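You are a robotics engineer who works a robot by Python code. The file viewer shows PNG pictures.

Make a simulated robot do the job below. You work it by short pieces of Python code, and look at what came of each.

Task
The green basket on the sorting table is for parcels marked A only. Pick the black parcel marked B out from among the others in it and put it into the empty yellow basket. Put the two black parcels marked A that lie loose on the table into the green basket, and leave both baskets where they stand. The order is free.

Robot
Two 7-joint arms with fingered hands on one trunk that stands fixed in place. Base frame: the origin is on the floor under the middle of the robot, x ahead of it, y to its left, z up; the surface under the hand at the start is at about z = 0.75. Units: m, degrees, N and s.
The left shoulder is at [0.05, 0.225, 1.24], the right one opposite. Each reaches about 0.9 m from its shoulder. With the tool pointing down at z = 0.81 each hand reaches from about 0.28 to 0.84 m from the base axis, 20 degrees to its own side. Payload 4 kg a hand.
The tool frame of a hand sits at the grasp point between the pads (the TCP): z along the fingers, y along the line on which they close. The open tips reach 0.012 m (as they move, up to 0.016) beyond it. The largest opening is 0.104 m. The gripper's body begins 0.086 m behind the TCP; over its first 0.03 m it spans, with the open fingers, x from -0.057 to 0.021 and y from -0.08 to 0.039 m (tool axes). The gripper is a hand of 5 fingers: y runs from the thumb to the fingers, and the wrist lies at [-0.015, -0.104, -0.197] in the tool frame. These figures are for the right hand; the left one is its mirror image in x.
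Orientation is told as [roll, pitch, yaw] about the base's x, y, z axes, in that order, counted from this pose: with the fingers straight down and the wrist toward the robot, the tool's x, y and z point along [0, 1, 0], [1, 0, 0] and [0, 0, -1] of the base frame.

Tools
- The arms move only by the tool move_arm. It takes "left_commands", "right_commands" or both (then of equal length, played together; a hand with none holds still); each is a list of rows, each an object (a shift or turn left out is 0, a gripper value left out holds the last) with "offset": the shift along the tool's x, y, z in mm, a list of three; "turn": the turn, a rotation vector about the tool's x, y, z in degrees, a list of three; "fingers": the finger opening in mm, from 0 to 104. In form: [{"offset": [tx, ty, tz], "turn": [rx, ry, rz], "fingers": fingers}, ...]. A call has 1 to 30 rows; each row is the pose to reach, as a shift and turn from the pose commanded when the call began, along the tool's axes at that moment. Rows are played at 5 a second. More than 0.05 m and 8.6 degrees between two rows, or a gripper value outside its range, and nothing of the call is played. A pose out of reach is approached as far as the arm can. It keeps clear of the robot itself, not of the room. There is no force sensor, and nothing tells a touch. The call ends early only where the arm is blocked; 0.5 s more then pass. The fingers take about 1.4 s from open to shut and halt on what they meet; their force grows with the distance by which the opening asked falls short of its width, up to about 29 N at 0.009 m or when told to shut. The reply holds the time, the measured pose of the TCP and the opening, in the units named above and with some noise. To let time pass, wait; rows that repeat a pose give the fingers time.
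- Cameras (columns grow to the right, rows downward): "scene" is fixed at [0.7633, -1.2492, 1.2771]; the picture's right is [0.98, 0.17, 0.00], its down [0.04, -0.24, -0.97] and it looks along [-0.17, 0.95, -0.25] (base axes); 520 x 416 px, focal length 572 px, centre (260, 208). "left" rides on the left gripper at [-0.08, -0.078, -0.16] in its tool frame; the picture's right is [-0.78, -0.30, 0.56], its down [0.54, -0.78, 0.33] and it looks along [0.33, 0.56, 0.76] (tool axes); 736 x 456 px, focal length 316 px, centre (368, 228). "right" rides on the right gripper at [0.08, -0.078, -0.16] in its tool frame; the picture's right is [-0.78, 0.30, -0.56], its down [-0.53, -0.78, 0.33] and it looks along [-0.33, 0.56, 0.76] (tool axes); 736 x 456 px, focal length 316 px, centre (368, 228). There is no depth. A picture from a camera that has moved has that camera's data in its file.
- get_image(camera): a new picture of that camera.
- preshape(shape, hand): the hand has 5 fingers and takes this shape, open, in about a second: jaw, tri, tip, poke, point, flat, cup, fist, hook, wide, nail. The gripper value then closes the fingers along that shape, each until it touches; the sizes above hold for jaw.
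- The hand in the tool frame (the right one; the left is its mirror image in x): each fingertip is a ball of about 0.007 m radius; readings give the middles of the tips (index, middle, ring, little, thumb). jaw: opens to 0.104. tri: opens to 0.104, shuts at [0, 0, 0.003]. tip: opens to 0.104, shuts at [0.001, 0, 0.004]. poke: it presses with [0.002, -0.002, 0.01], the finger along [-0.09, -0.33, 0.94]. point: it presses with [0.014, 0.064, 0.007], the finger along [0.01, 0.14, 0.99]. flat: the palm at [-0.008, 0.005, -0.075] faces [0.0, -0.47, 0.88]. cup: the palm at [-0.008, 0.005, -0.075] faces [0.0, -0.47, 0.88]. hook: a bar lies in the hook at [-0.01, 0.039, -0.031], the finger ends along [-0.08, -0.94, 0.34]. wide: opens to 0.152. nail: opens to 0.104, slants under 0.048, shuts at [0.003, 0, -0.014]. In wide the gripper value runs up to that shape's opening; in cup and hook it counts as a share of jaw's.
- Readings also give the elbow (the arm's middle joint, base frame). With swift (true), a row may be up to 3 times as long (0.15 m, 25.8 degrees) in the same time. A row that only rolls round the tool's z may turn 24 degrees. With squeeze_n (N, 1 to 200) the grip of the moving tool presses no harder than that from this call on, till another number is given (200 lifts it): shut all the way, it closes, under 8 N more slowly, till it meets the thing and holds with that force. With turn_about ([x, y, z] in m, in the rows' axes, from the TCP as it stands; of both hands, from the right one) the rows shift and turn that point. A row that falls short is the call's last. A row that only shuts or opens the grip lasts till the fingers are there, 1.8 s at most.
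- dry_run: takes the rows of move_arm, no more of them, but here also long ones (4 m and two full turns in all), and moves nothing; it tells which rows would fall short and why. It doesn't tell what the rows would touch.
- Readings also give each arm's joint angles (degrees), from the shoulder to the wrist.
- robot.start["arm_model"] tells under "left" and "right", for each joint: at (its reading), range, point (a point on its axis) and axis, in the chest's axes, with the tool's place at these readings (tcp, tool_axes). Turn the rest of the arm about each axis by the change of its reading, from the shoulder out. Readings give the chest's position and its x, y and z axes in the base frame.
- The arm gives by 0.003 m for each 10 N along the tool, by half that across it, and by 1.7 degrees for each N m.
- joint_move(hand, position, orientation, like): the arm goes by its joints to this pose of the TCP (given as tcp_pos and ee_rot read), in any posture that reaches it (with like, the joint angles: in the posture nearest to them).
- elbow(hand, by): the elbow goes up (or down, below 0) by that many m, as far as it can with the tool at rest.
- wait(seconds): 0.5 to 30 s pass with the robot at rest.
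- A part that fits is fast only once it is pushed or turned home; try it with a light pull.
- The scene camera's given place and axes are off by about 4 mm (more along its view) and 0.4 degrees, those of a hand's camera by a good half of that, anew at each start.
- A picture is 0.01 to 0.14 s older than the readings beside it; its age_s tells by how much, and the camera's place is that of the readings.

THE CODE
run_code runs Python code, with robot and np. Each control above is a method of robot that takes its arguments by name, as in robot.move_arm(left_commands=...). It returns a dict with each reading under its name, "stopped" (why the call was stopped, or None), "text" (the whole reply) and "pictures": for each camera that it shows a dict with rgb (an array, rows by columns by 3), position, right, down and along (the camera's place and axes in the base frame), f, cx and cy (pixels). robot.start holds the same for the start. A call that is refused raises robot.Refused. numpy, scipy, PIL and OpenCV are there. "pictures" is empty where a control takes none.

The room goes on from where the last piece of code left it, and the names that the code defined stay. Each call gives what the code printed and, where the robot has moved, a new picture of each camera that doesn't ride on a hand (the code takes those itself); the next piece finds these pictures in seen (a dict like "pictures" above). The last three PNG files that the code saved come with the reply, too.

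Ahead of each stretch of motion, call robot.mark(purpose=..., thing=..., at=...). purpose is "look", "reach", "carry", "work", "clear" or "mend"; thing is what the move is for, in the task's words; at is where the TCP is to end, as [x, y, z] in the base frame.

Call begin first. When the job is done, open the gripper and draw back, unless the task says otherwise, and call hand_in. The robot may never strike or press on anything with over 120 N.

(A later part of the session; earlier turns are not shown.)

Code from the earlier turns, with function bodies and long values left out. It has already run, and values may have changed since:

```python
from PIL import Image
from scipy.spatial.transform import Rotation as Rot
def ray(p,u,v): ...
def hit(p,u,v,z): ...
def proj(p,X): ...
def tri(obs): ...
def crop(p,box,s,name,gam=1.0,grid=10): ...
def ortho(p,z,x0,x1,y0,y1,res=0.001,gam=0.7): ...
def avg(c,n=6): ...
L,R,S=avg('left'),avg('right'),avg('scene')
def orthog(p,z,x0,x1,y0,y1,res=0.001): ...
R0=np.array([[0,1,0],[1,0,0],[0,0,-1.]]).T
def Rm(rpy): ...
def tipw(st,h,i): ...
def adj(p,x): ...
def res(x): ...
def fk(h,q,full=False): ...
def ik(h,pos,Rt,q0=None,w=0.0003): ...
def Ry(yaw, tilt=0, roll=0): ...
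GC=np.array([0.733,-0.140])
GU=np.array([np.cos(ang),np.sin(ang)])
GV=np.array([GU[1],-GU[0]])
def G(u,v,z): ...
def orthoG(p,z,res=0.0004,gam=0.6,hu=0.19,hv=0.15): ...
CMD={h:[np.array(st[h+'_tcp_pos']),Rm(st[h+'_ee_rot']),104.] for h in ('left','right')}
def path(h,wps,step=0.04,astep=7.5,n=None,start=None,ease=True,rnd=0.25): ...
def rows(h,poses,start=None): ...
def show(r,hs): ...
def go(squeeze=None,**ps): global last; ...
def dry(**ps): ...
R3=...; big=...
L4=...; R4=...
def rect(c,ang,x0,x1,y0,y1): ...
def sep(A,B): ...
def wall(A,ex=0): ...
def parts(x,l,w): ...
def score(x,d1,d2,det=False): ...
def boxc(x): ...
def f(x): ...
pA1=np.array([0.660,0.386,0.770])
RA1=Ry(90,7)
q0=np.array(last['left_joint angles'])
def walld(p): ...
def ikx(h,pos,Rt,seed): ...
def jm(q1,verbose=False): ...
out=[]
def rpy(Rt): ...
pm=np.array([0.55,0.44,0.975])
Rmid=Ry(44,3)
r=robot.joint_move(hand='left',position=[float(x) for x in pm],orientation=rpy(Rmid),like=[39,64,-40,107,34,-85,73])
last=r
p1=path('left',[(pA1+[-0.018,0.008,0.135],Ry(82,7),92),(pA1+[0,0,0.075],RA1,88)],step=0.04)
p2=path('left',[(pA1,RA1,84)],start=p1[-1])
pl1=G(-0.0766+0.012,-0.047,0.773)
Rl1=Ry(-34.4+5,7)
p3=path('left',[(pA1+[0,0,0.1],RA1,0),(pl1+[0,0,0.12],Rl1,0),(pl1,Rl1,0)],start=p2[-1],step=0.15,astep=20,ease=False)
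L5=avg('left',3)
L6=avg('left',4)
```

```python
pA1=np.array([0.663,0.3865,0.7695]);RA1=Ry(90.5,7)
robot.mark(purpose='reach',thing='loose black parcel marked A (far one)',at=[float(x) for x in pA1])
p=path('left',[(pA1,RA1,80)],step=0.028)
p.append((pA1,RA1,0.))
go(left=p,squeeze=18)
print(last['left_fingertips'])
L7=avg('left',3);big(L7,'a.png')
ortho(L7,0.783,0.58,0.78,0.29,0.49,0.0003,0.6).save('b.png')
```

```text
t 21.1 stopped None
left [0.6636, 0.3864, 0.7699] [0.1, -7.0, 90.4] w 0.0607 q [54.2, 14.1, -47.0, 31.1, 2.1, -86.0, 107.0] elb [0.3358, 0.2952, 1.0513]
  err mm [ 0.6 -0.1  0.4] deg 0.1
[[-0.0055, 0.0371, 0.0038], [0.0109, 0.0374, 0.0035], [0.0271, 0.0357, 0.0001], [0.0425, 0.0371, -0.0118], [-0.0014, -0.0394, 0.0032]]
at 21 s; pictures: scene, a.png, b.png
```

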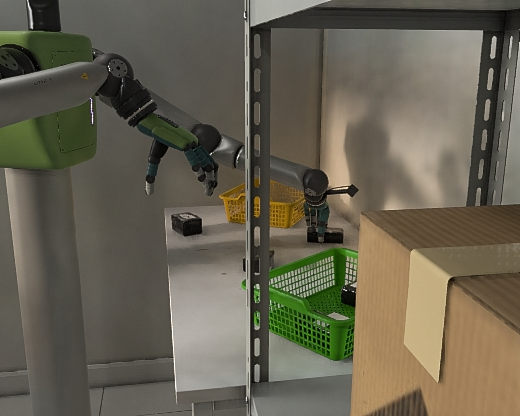

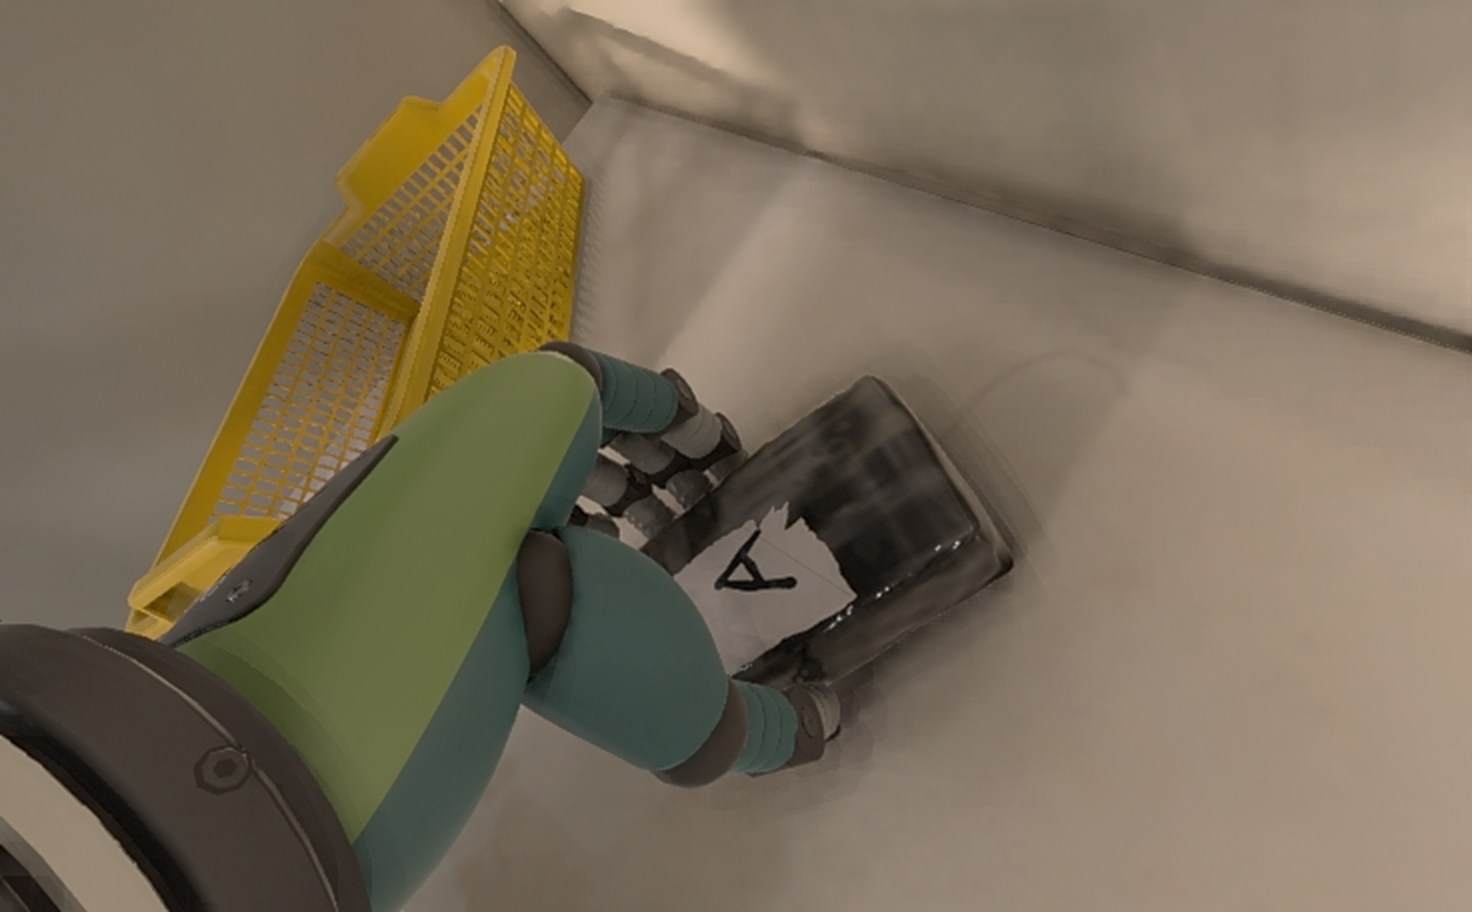

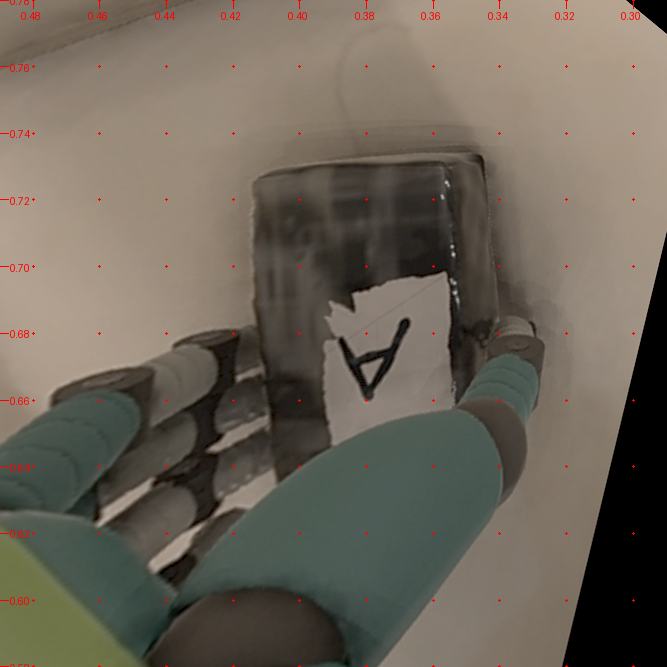

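```python
Rl1=Ry(-31,7)
def tcp_for(u,v,z,Rt,off): 
    p=G(u,v,z); p[:2]+=off*Rt[:2,0]; return p
pl1=tcp_for(-0.077,-0.046,0.773,Rl1,0.012);print(pl1)
a=CMD['left'][0]
p=path('left',[(a+[0,-0.002,0.055],RA1,0),(a+[-0.005,-0.07,0.125],Ry(74,7),0),([0.635,-0.03,0.905],Ry(-8,7),0),(pl1+[0,0,0.09],Rl1,0)],step=0.042,astep=8)
print(len(p));print(np.array([x[0] for x in p]))
r=robot.dry_run(left_commands=rows('left',p+[(pl1,Rl1,0.)]));print(r['text'].split('\n')[0])
if 'every row is in reach' in r['text']:
    robot.mark(purpose='carry',thing='loose black parcel marked A (far one)',at=[float(x) for x in pl1])
    go(left=p)
    L8=avg('left',3);R8=avg('right',3);big(L8,'a.png');big(R8,'b.png');orthoG(L8,0.79).save('c.png')
```

```text
[ 0.6577 -0.1673  0.773 ]
19
[[ 0.663   0.3862  0.7904]
 [ 0.6629  0.3831  0.8319]
 [ 0.6613  0.3609  0.8669]
 [ 0.6588  0.3276  0.8915]
 [ 0.6564  0.2947  0.8961]
 [ 0.6537  0.2634  0.8982]
 [ 0.6509  0.2315  0.8999]
 [ 0.6479  0.199   0.9013]
 [ 0.645   0.166   0.9025]
 [ 0.6422  0.1324  0.9034]
 [ 0.6397  0.0982  0.9041]
 [ 0.6376  0.0634  0.9045]
 [ 0.636   0.028   0.9048]
 [ 0.6352 -0.0081  0.905 ]
 [ 0.6356 -0.0468  0.9039]
 [ 0.6408 -0.087   0.8941]
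 [ 0.6485 -0.1254  0.8797]
 [ 0.6548 -0.1539  0.8682]
 [ 0.6577 -0.1673  0.863 ]]
every row is in reach
t 25.4 stopped None
left [0.6586, -0.1669, 0.8651] [-0.1, -7.1, -30.7] w 0.0585 q [63.0, -5.0, -77.8, 53.1, 35.5, -46.3, 36.6] elb [0.3626, 0.1733, 1.0864]
  err mm [0.9 0.4 2.1] deg 0.3
at 25 s; pictures: scene, a.png, b.png, c.png
```

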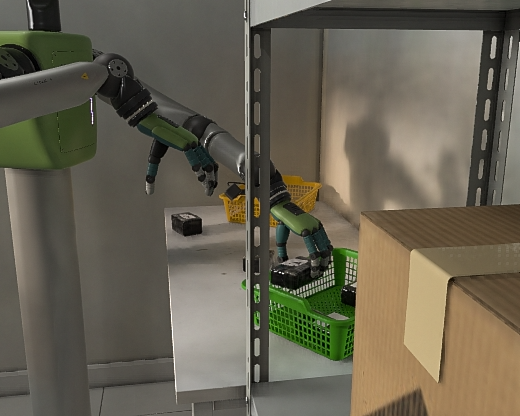

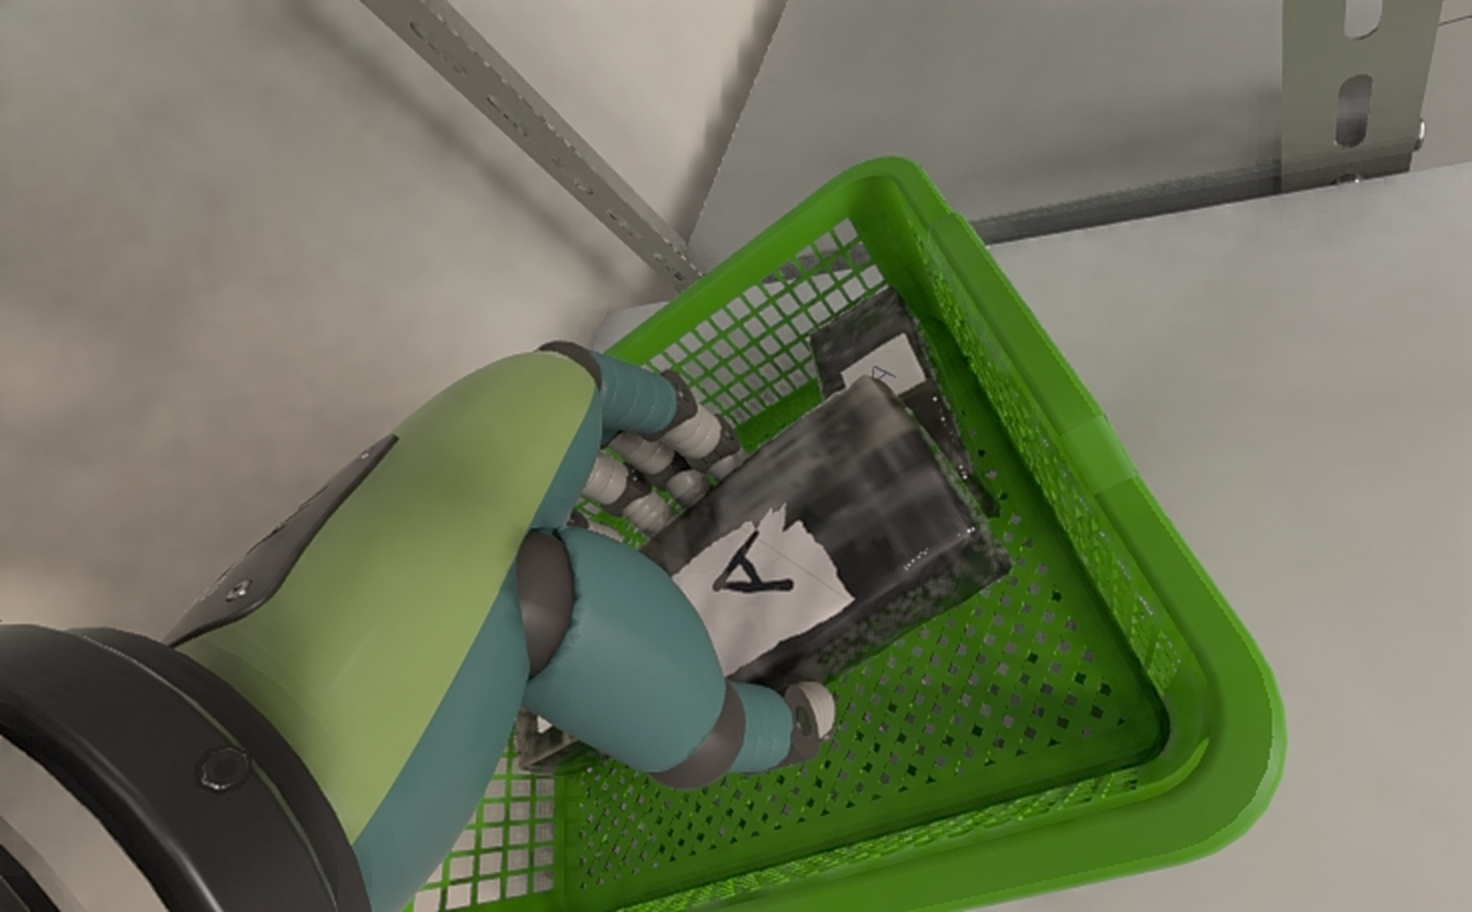

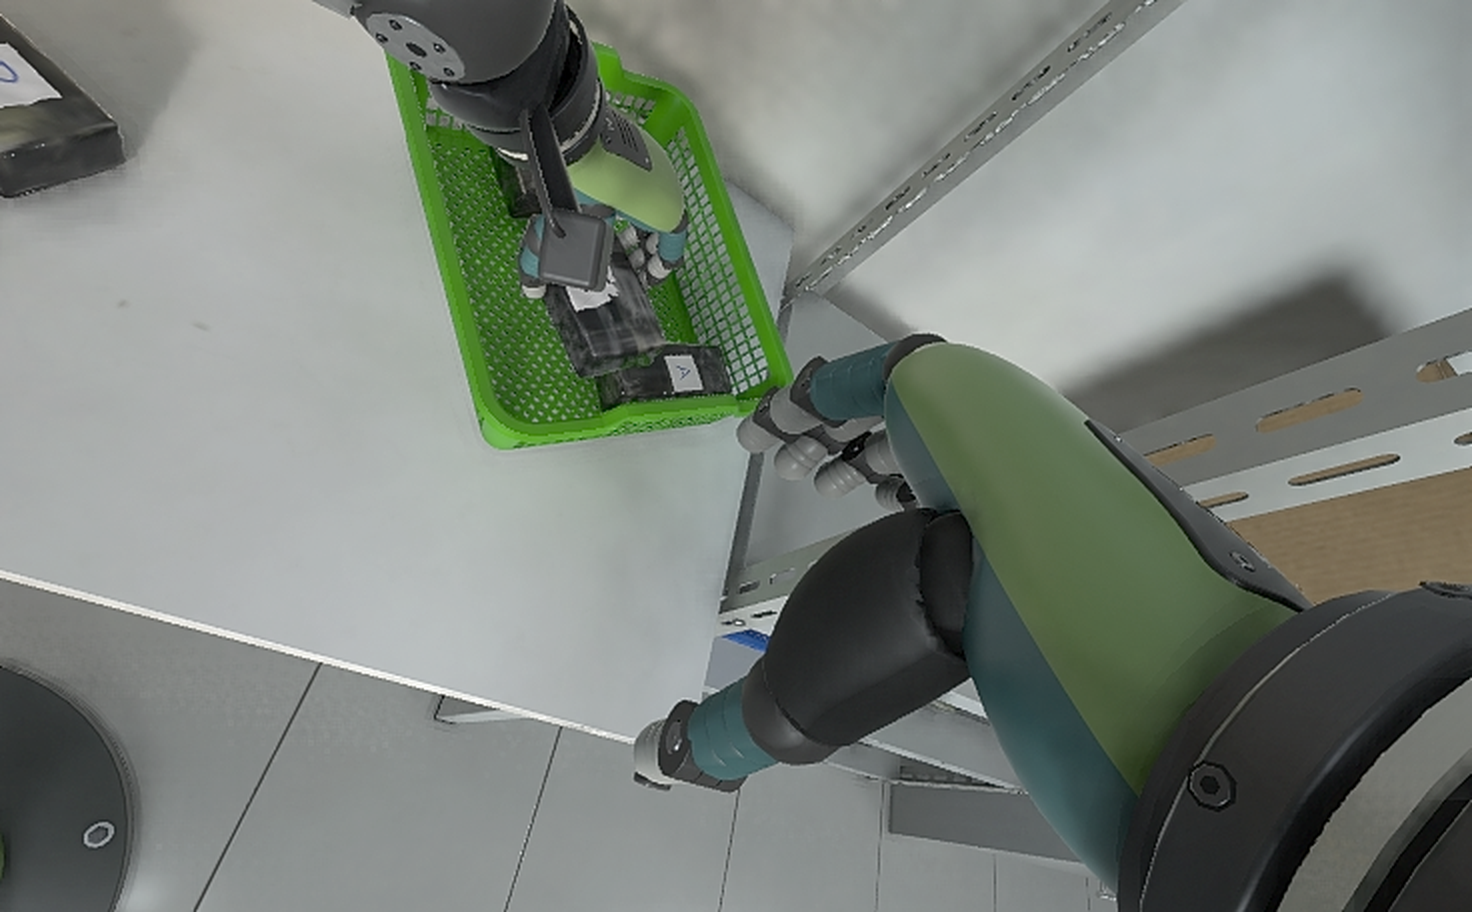

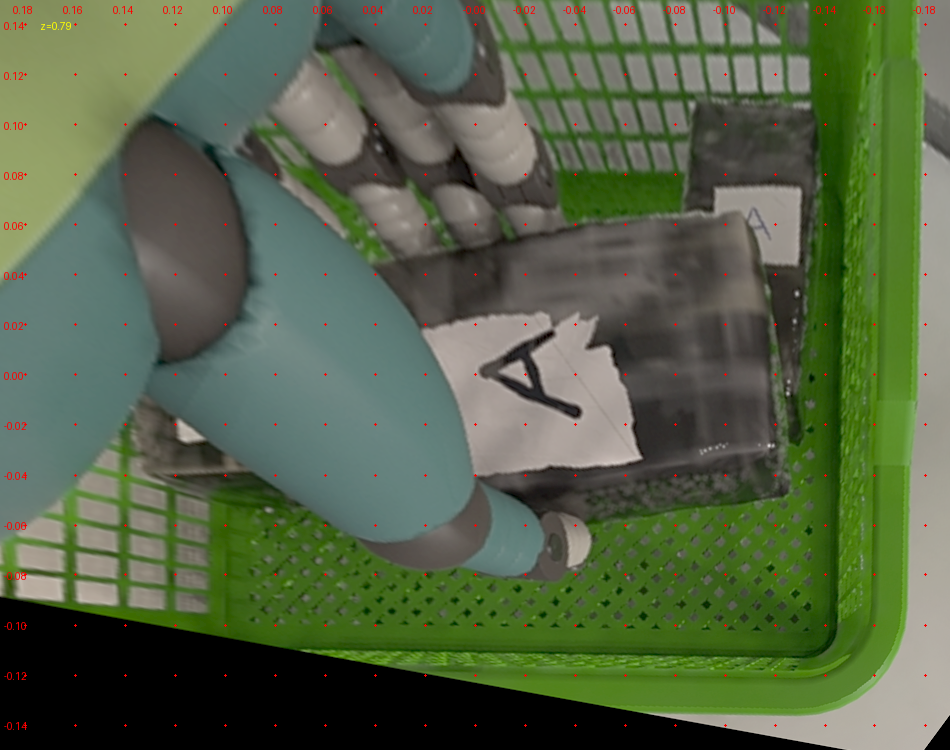

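```python
def toG(X): d=X[:2]-GC; return np.round([d@GU,d@GV,X[2]],4)
orthoG(L8,0.754).save('a.png');orthoG(L8,0.88).save('b.png');crop(R8,(250,120,350,210),9,'c.png',0.6)
for n,l,r_ in (('top far',(436,188.5),(331.5,170)),('top near',(487,266),(293,179.5)),('bot near',(505,283),(291,187))):
    X,e=tri([(L8,*l),(R8,*r_)]);print(n,toG(X),e)
print(toG(np.array(last['left_tcp_pos'])))
```

```text
top far [-0.125  -0.0196  0.8849] [array([-3.7, -3. ]), array([-1.5,  1.2])]
top near [-0.1313 -0.0733  0.8796] [array([0.3, 1. ]), array([ 0.4, -0. ])]
bot near [-0.134  -0.0743  0.8647] [array([-0.8, -5.8]), array([-2.1, -0.3])]
[-0.0642 -0.0462  0.8651]
at 25 s; pictures: a.png, b.png, c.png
```

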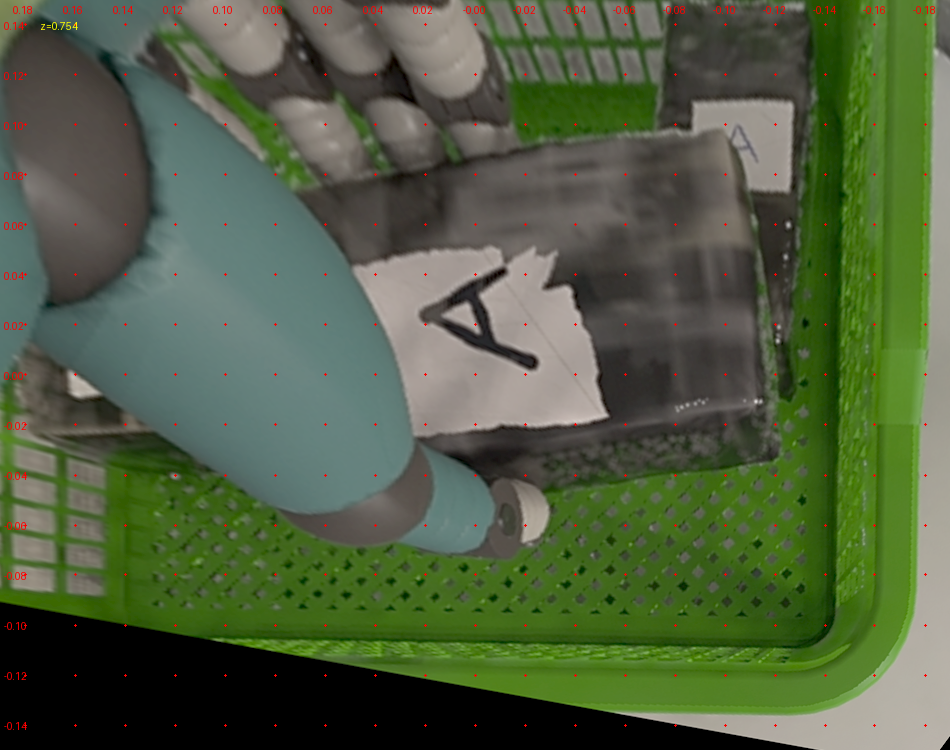

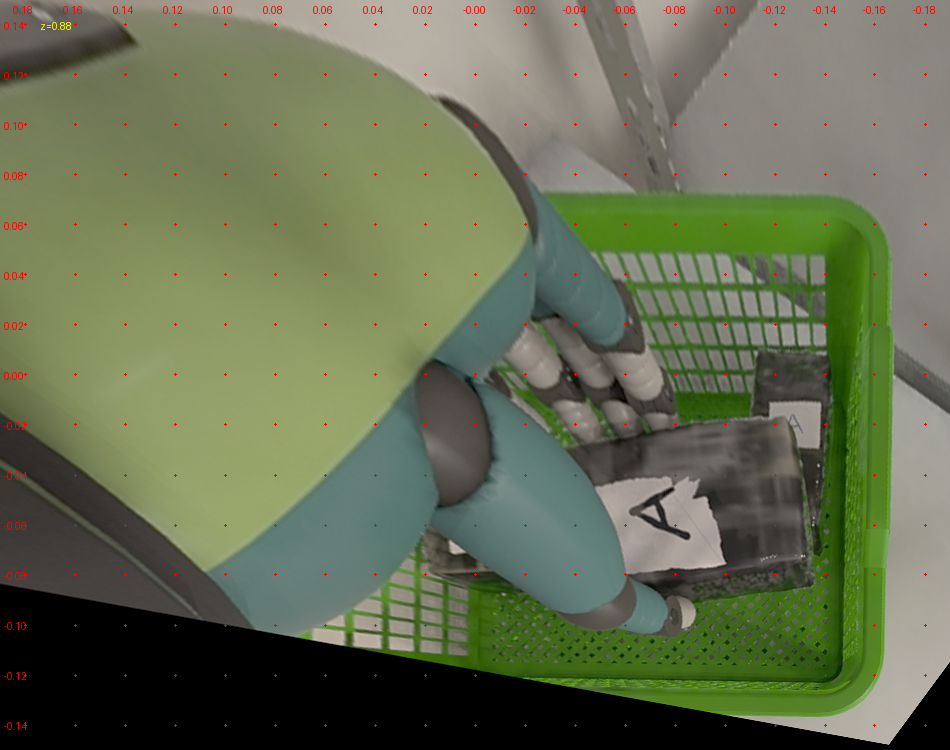

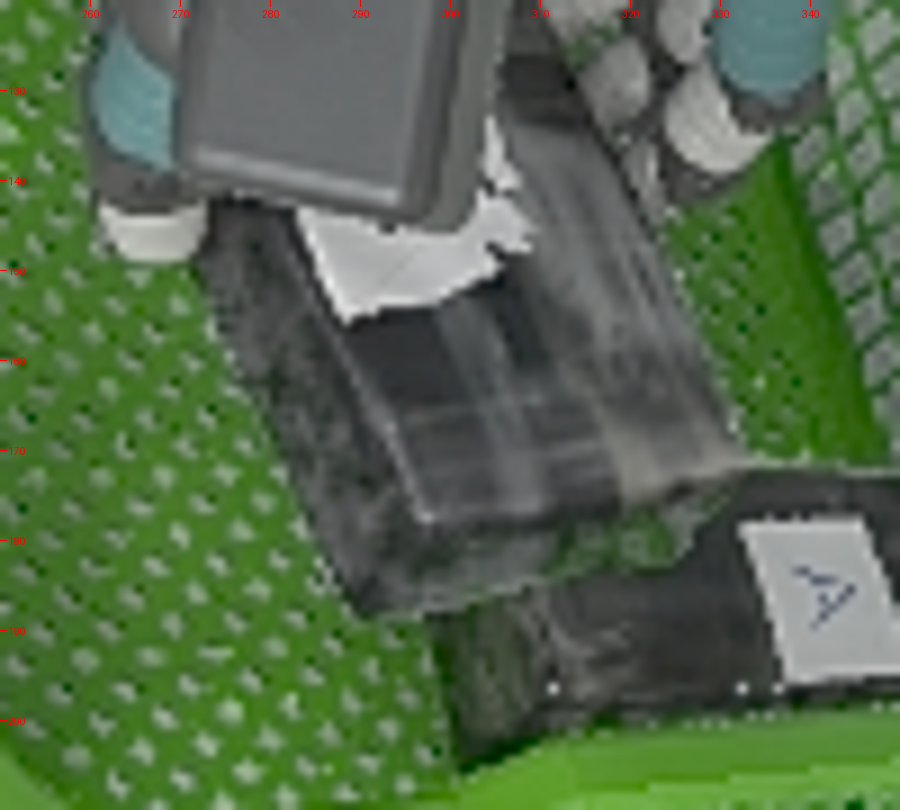

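```python
pl1=tcp_for(-0.0795,-0.047,0.772,Rl1,0.012)
robot.mark(purpose='carry',thing='loose black parcel marked A (far one)',at=[float(x) for x in pl1])
p=path('left',[(pl1+[0,0,0.005],Rl1,0)],step=0.026)+[(pl1,Rl1,0.)]
go(left=p)
print(last['left_fingertips'])
L9=avg('left',3);R9=avg('right',3);big(L9,'a.png');crop(R9,(190,60,410,240),5,'b.png',0.6,0)
```

```text
t 26.9 stopped None
left [0.6558, -0.1694, 0.7727] [-0.1, -7.1, -30.7] w 0.0588 q [58.0, -11.3, -82.4, 36.1, 35.3, -32.8, 35.0] elb [0.3392, 0.1354, 1.0596]
  err mm [ 0.3 -0.6  0.7] deg 0.3
[[-0.005, 0.0364, 0.004], [0.011, 0.0354, 0.004], [0.0271, 0.0357, 0.0001], [0.0426, 0.0346, -0.0119], [0.0004, -0.0389, 0.0032]]
at 27 s; pictures: scene, a.png, b.png
```

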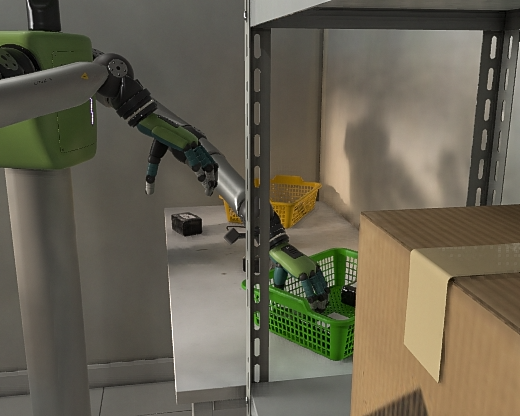

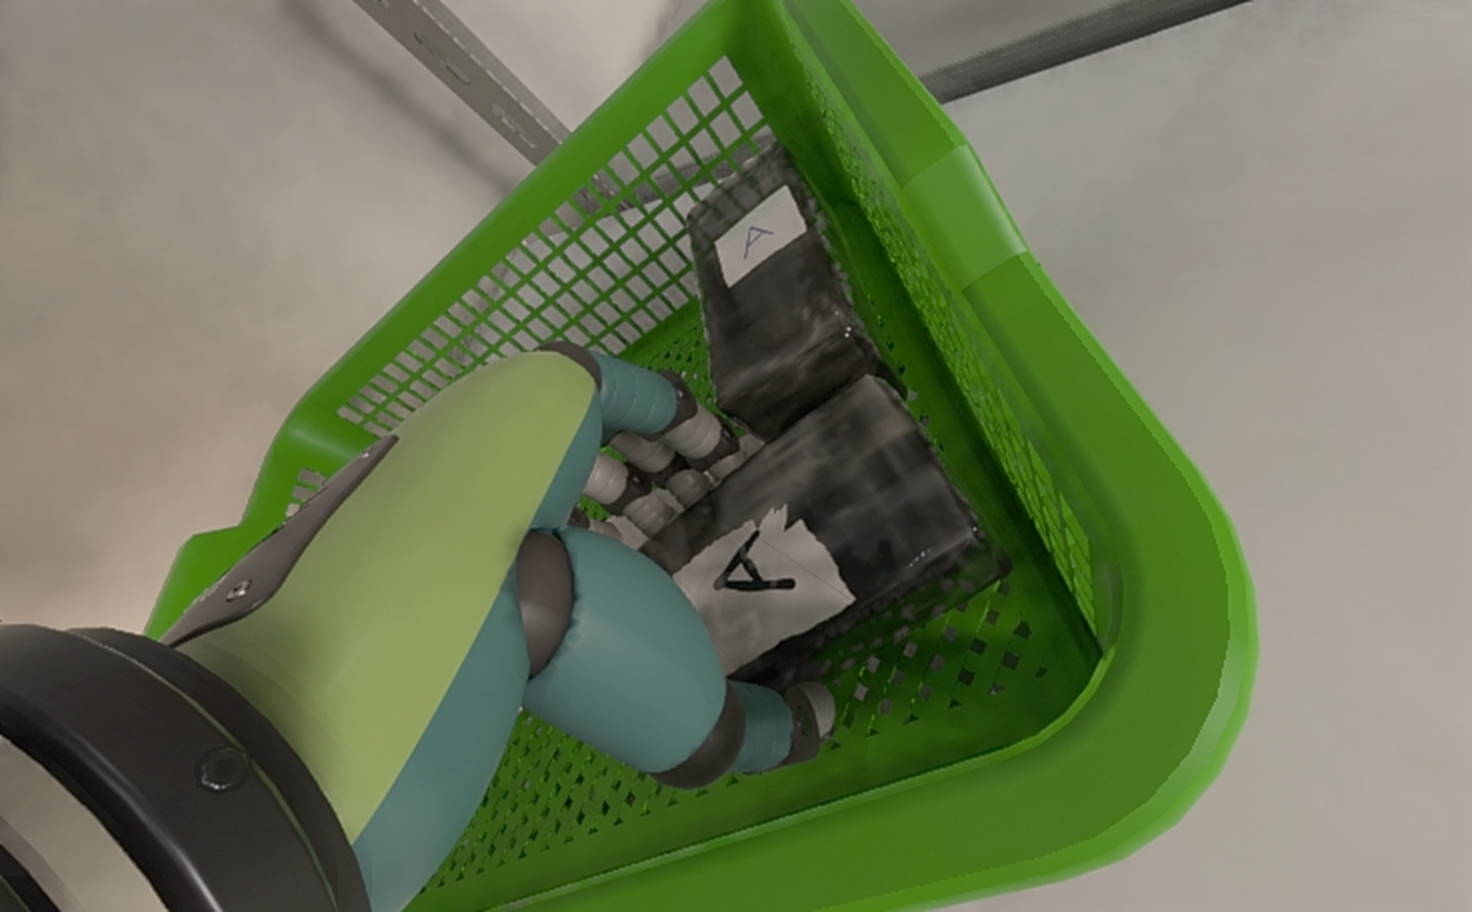

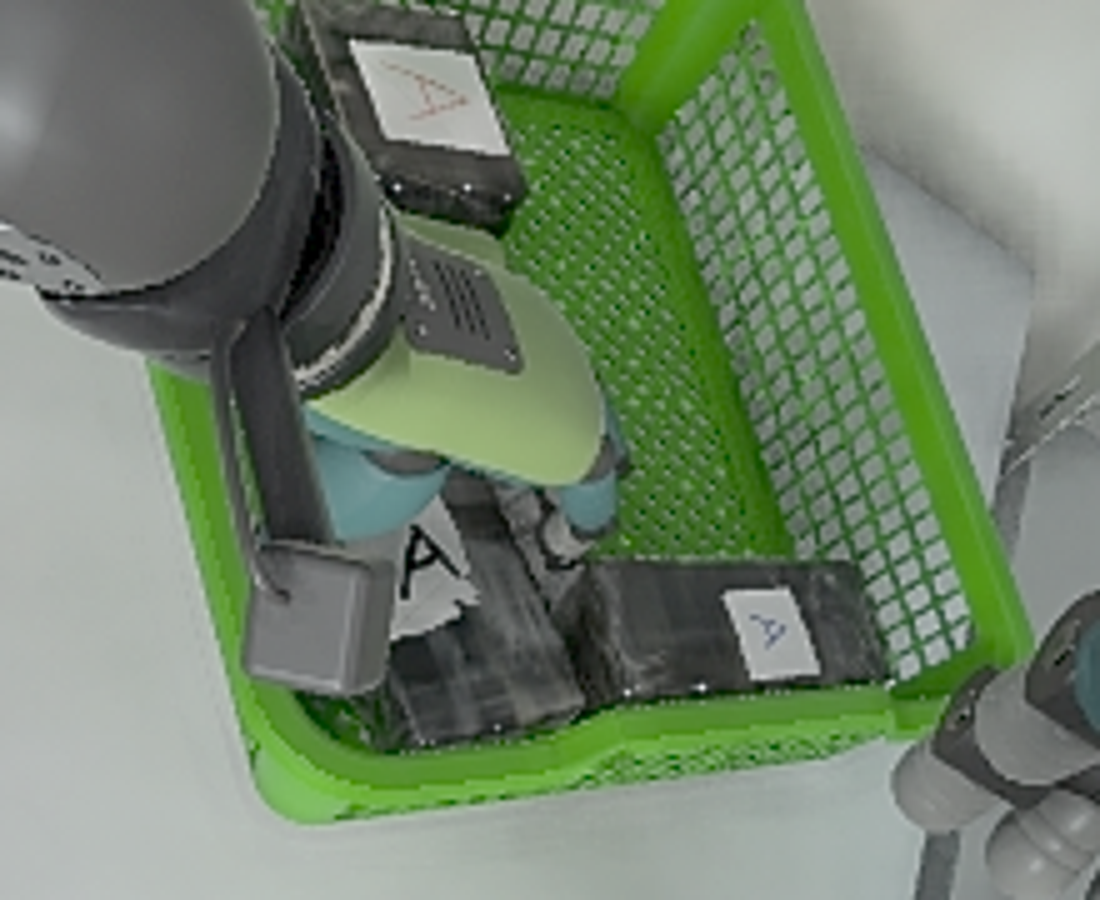

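```python
up=pl1+[0,0,0.098]
p=[(pl1,Rl1,71.)]
p+=path('left',[(pl1+[0,0,0.05],Rl1,71),(up+[-0.004,0.012,0],Rl1,76)],start=p[-1],step=0.036)
robot.mark(purpose='clear',thing='loose black parcel marked A (far one)',at=[float(x) for x in p[-1][0]])
go(left=p)
L10=avg('left',3);R10=avg('right',3);orthoG(L10,0.787).save('a.png')
a=ortho(L4,0.789,0.44,0.60,0.04,0.21,0.0004,0.6);b=ortho(R4,0.789,0.44,0.60,0.04,0.21,0.0004,0.6);c=ortho(R3,0.789,0.44,0.60,0.04,0.21,0.0004,0.6)
im=Image.new('RGB',(a.width*3,a.height));[im.paste(k,(i*a.width,0)) for i,k in enumerate((a,b,c))];im.save('b.png')
ortho(L,0.837,0.25,0.72,0.40,0.87,0.0007,0.6).save('c.png')
```

```text
t 28.8 stopped None
left [0.6528, -0.1556, 0.8689] [-0.1, -7.2, -30.7] w 0.0766 q [65.4, -1.7, -82.6, 58.0, 37.5, -46.6, 41.2] elb [0.3697, 0.1964, 1.0971]
  err mm [ 1.3  1.2 -1.1] deg 0.4
at 29 s; pictures: scene, a.png, b.png, c.png
```

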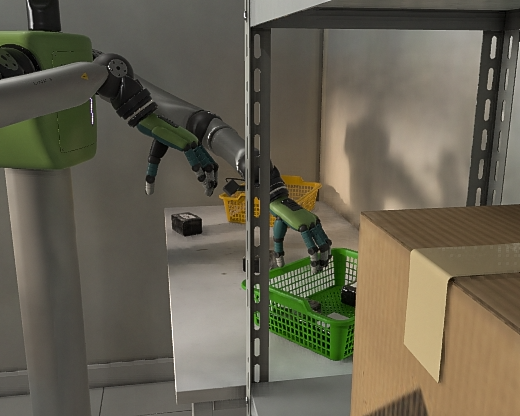

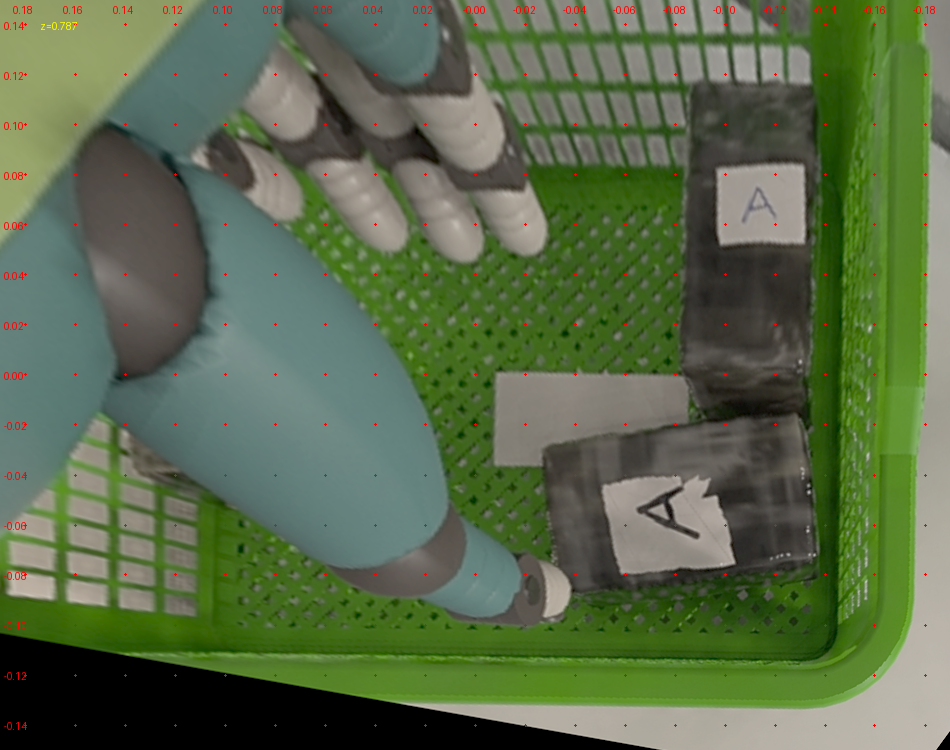

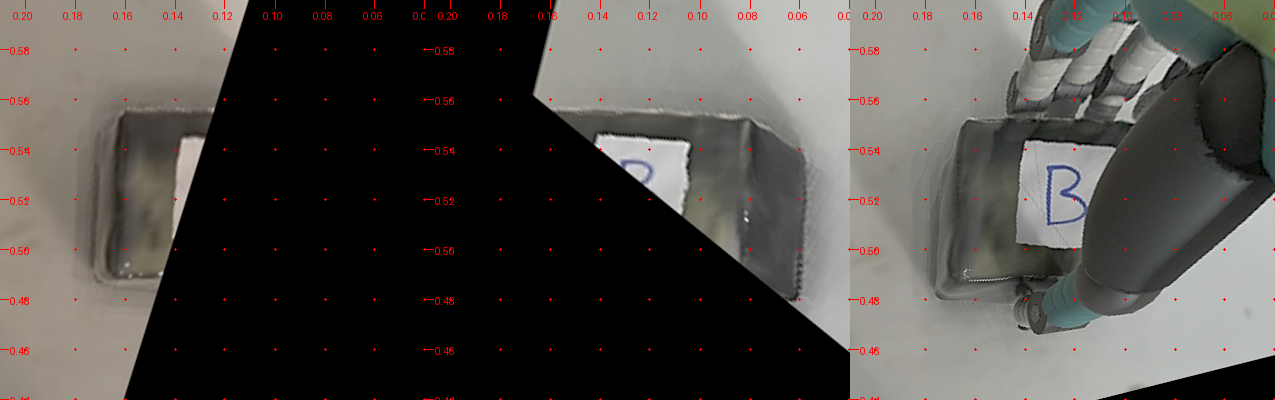

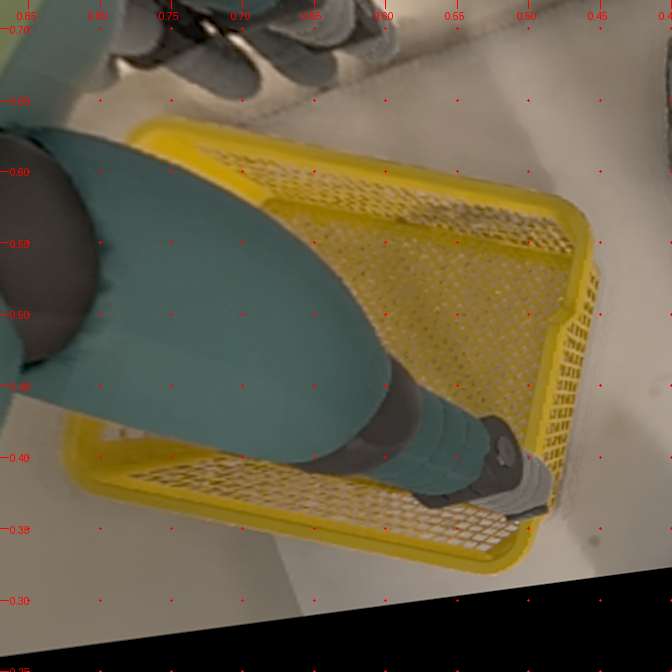

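```python
pB2=np.array([0.521,0.120,0.772]);RB2=Ry(-1,0)
p=path('left',[([0.59,-0.02,0.885],Ry(-15,3),88),(pB2+[0.003,-0.008,0.072],RB2,92),(pB2+[0,0,0.008],RB2,88)],step=0.04)
p+=[(pB2,RB2,86.),(pB2,RB2,0.)]
print(len(p));print(np.array([x[0] for x in p]))
r=robot.dry_run(left_commands=rows('left',p));print(r['text'].split('\n')[0])
if 'every row is in reach' in r['text']:
    robot.mark(purpose='reach',thing='black parcel marked B',at=[float(x) for x in pB2])
    go(left=p,squeeze=16)
    print(last['left_fingertips'])
    L11=avg('left',3);R11=avg('right',3);big(L11,'a.png');orthoG(R11,0.79).save('b.png')
```

```text
13
[[ 0.644  -0.1394  0.8747]
 [ 0.6287 -0.1043  0.881 ]
 [ 0.6128 -0.069   0.8841]
 [ 0.5965 -0.0338  0.885 ]
 [ 0.5797  0.0012  0.8839]
 [ 0.5624  0.0356  0.8789]
 [ 0.5452  0.0693  0.8702]
 [ 0.529   0.1013  0.8555]
 [ 0.5221  0.117   0.8226]
 [ 0.5211  0.1197  0.7936]
 [ 0.521   0.12    0.78  ]
 [ 0.521   0.12    0.772 ]
 [ 0.521   0.12    0.772 ]]
every row is in reach
t 32.9 stopped None
left [0.5202, 0.1199, 0.7702] [0.1, 0.0, -1.1] w 0.0716 q [48.8, 37.3, -84.0, 100.7, 17.0, -65.1, 77.0] elb [0.2707, 0.4194, 1.0501]
  err mm [-0.8 -0.1 -1.8] deg 0.1
[[-0.0061, 0.0365, 0.0038], [0.011, 0.0397, 0.0038], [0.0277, 0.0372, -0.0003], [0.0416, 0.0393, -0.0113], [0.0, -0.0472, 0.0028]]
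at 33 s; pictures: scene, a.png, b.png
```

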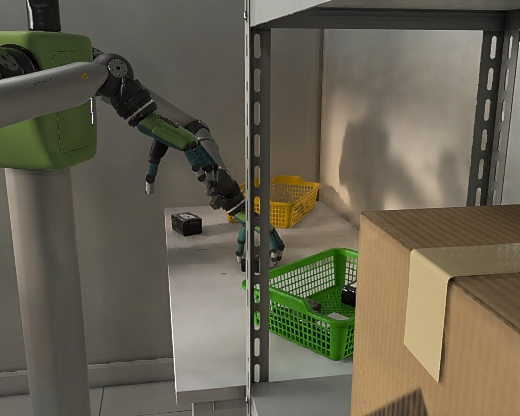

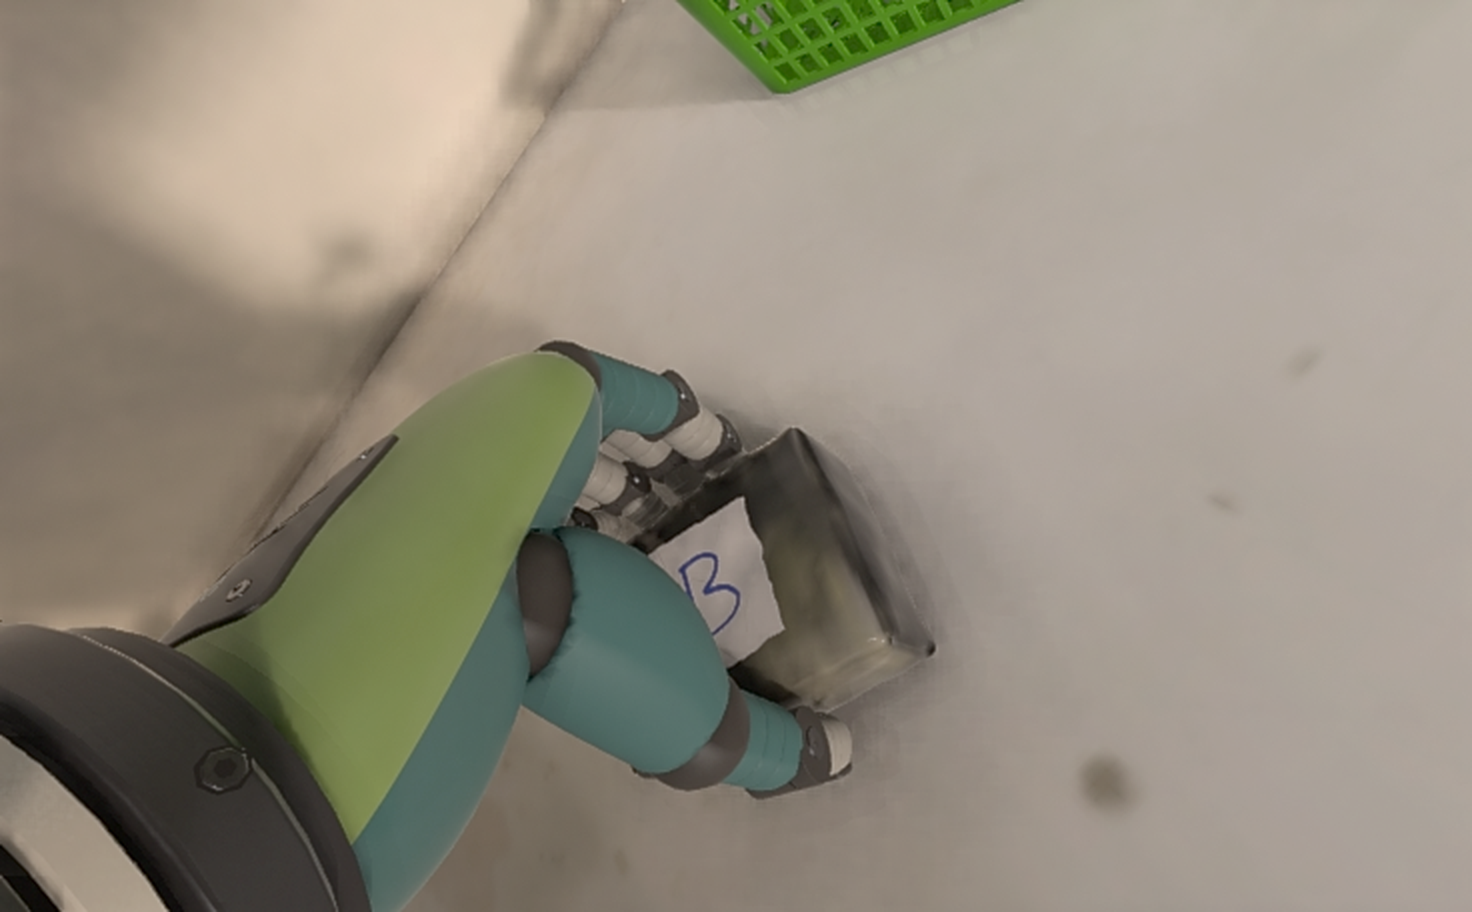

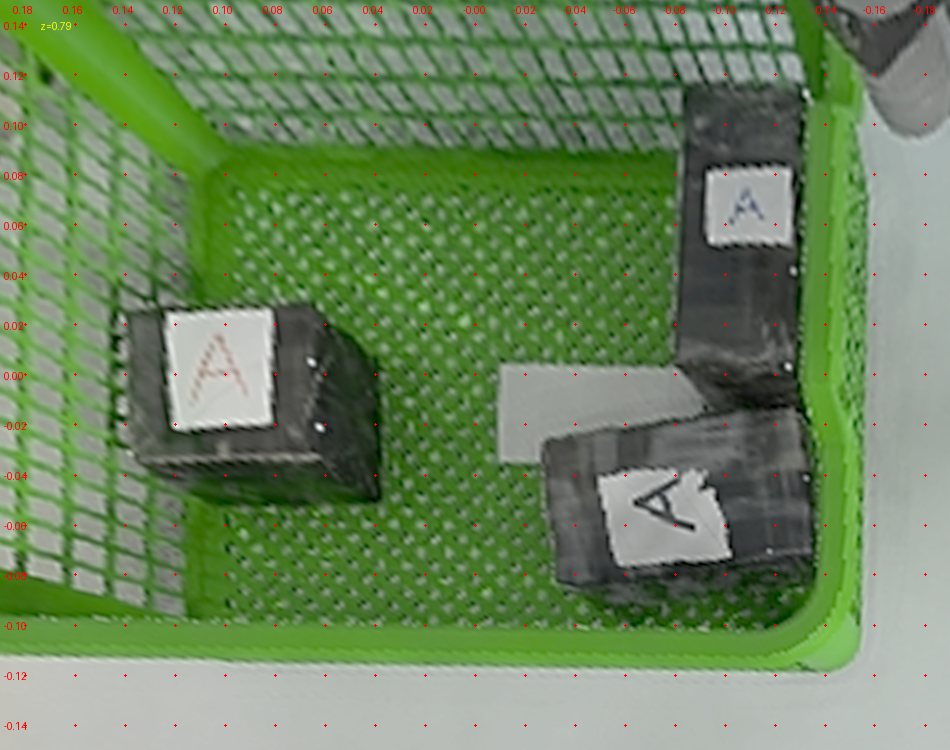

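```python
r=robot.get_image(camera='left');print(r['text'])
L12=avg('left',3)
crop(L12,(280,180,500,420),4,'a.png',0.6,0)
ortho(L12,0.789,0.44,0.60,0.04,0.21,0.0003,0.6).save('b.png')
crop(seen['scene'],(225,205,305,285),11,'c.png',0.6,0)
```

```text
taken
at 33 s; pictures: a.png, b.png, c.png
```

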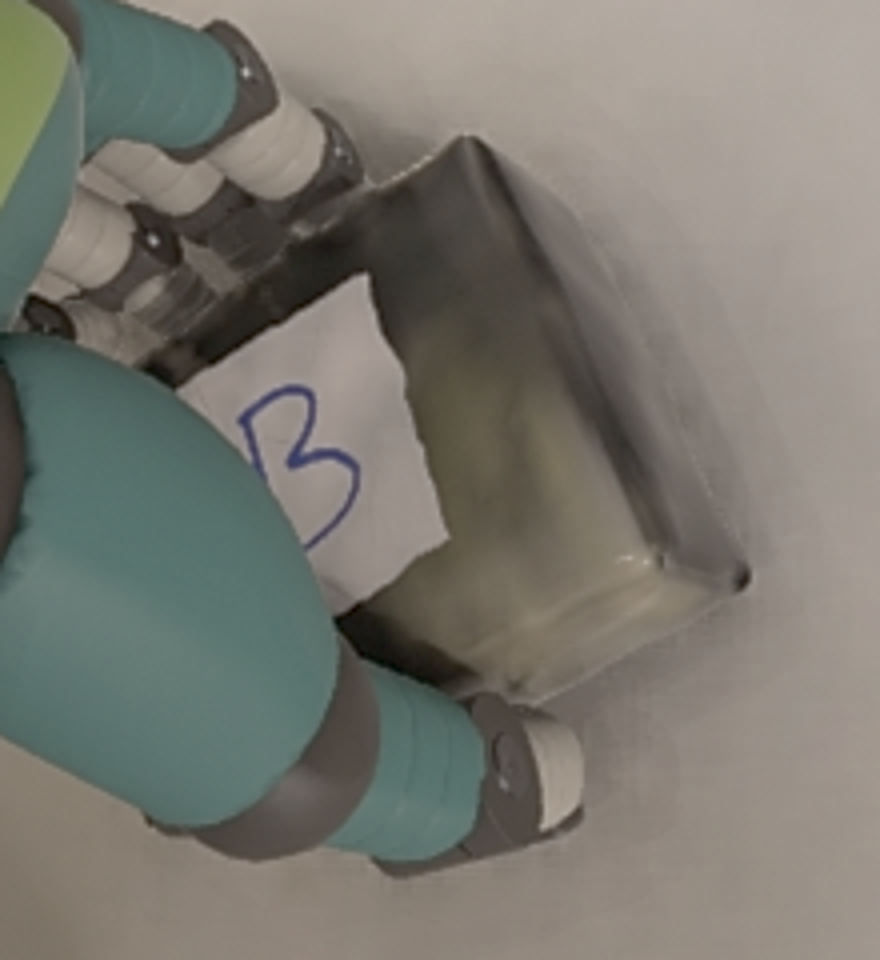

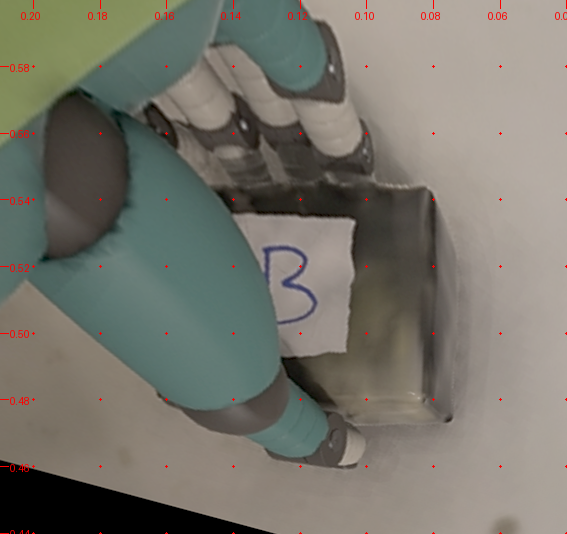

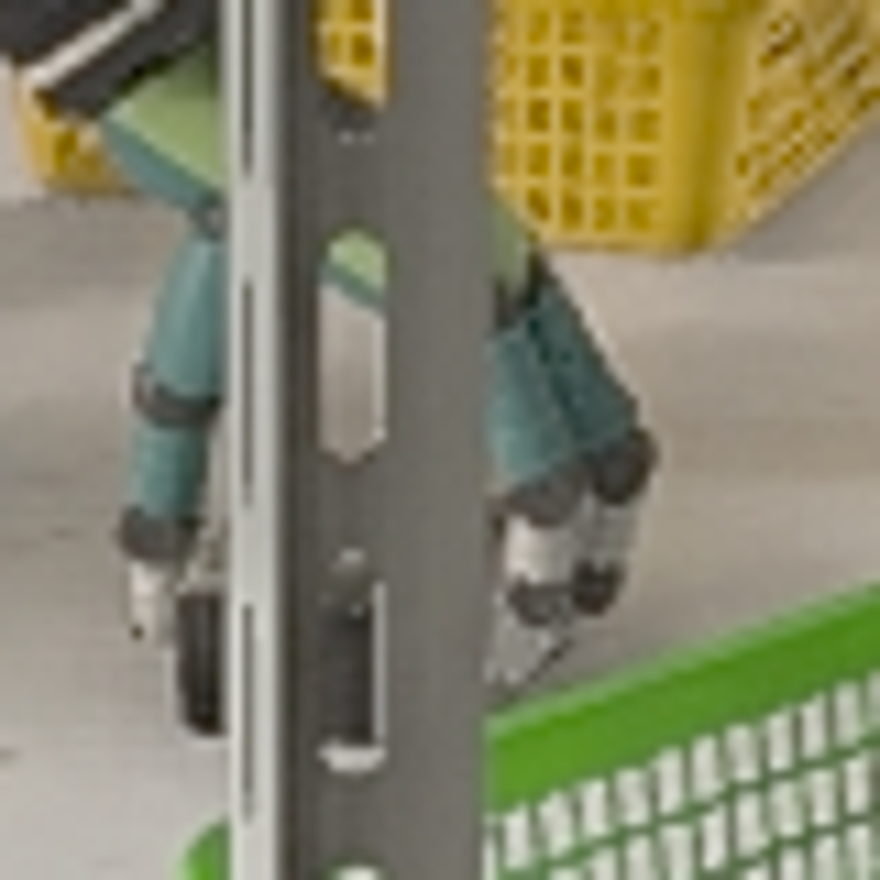

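```python
print([k for k in r.keys()])
r=robot.dry_run(left_commands=[dict(offset=[0,0,0])]);print(r['text'])
print({k:v for k,v in r.items() if k not in('pictures','text')})
```

```text
['stopped', 'text', 'taken', 'pictures']
every row is in reach
left fingertips at the last pose, as now bent (base frame): [[0.557, 0.113, 0.768], [0.561, 0.13, 0.768], [0.559, 0.147, 0.772], [0.562, 0.161, 0.784], [0.473, 0.121, 0.769]]
{'stopped': None, 'every row is in reach': '', 'left fingertips at the last pose, as now bent (base frame)': [[0.557, 0.113, 0.768], [0.561, 0.13, 0.768], [0.559, 0.147, 0.772], [0.562, 0.161, 0.784], [0.473, 0.121, 0.769]]}
at 33 s; pictures: scene
```

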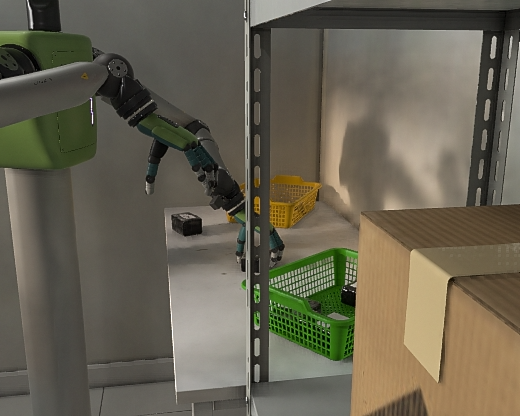

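```python
pY=np.array([0.482,0.625,0.774]);RY=Ry(-6,0)
robot.mark(purpose='carry',thing='black parcel marked B',at=[float(x) for x in pY])
go(left=[(pB2+[0,0,0.008],RB2,0.),(pB2+[0,0.002,0.03],RB2,0.)])
print(last['left_fingertips'])
L13=avg('left',2);crop(L13,(280,180,500,420),4,'a.png',0.6,0)
```

```text
t 33.7 stopped None
left [0.5208, 0.1219, 0.8012] [0.1, 0.0, -1.1] w 0.0682 q [51.4, 39.0, -83.4, 104.8, 19.9, -68.0, 76.2] elb [0.2777, 0.4299, 1.0638]
  err mm [-0.2 -0.1 -0.8] deg 0.1
[[-0.0058, 0.0366, 0.0037], [0.0119, 0.0368, 0.0038], [0.0277, 0.0372, -0.0003], [0.0416, 0.0393, -0.0113], [-0.0004, -0.0452, 0.0033]]
at 34 s; pictures: scene, a.png
```

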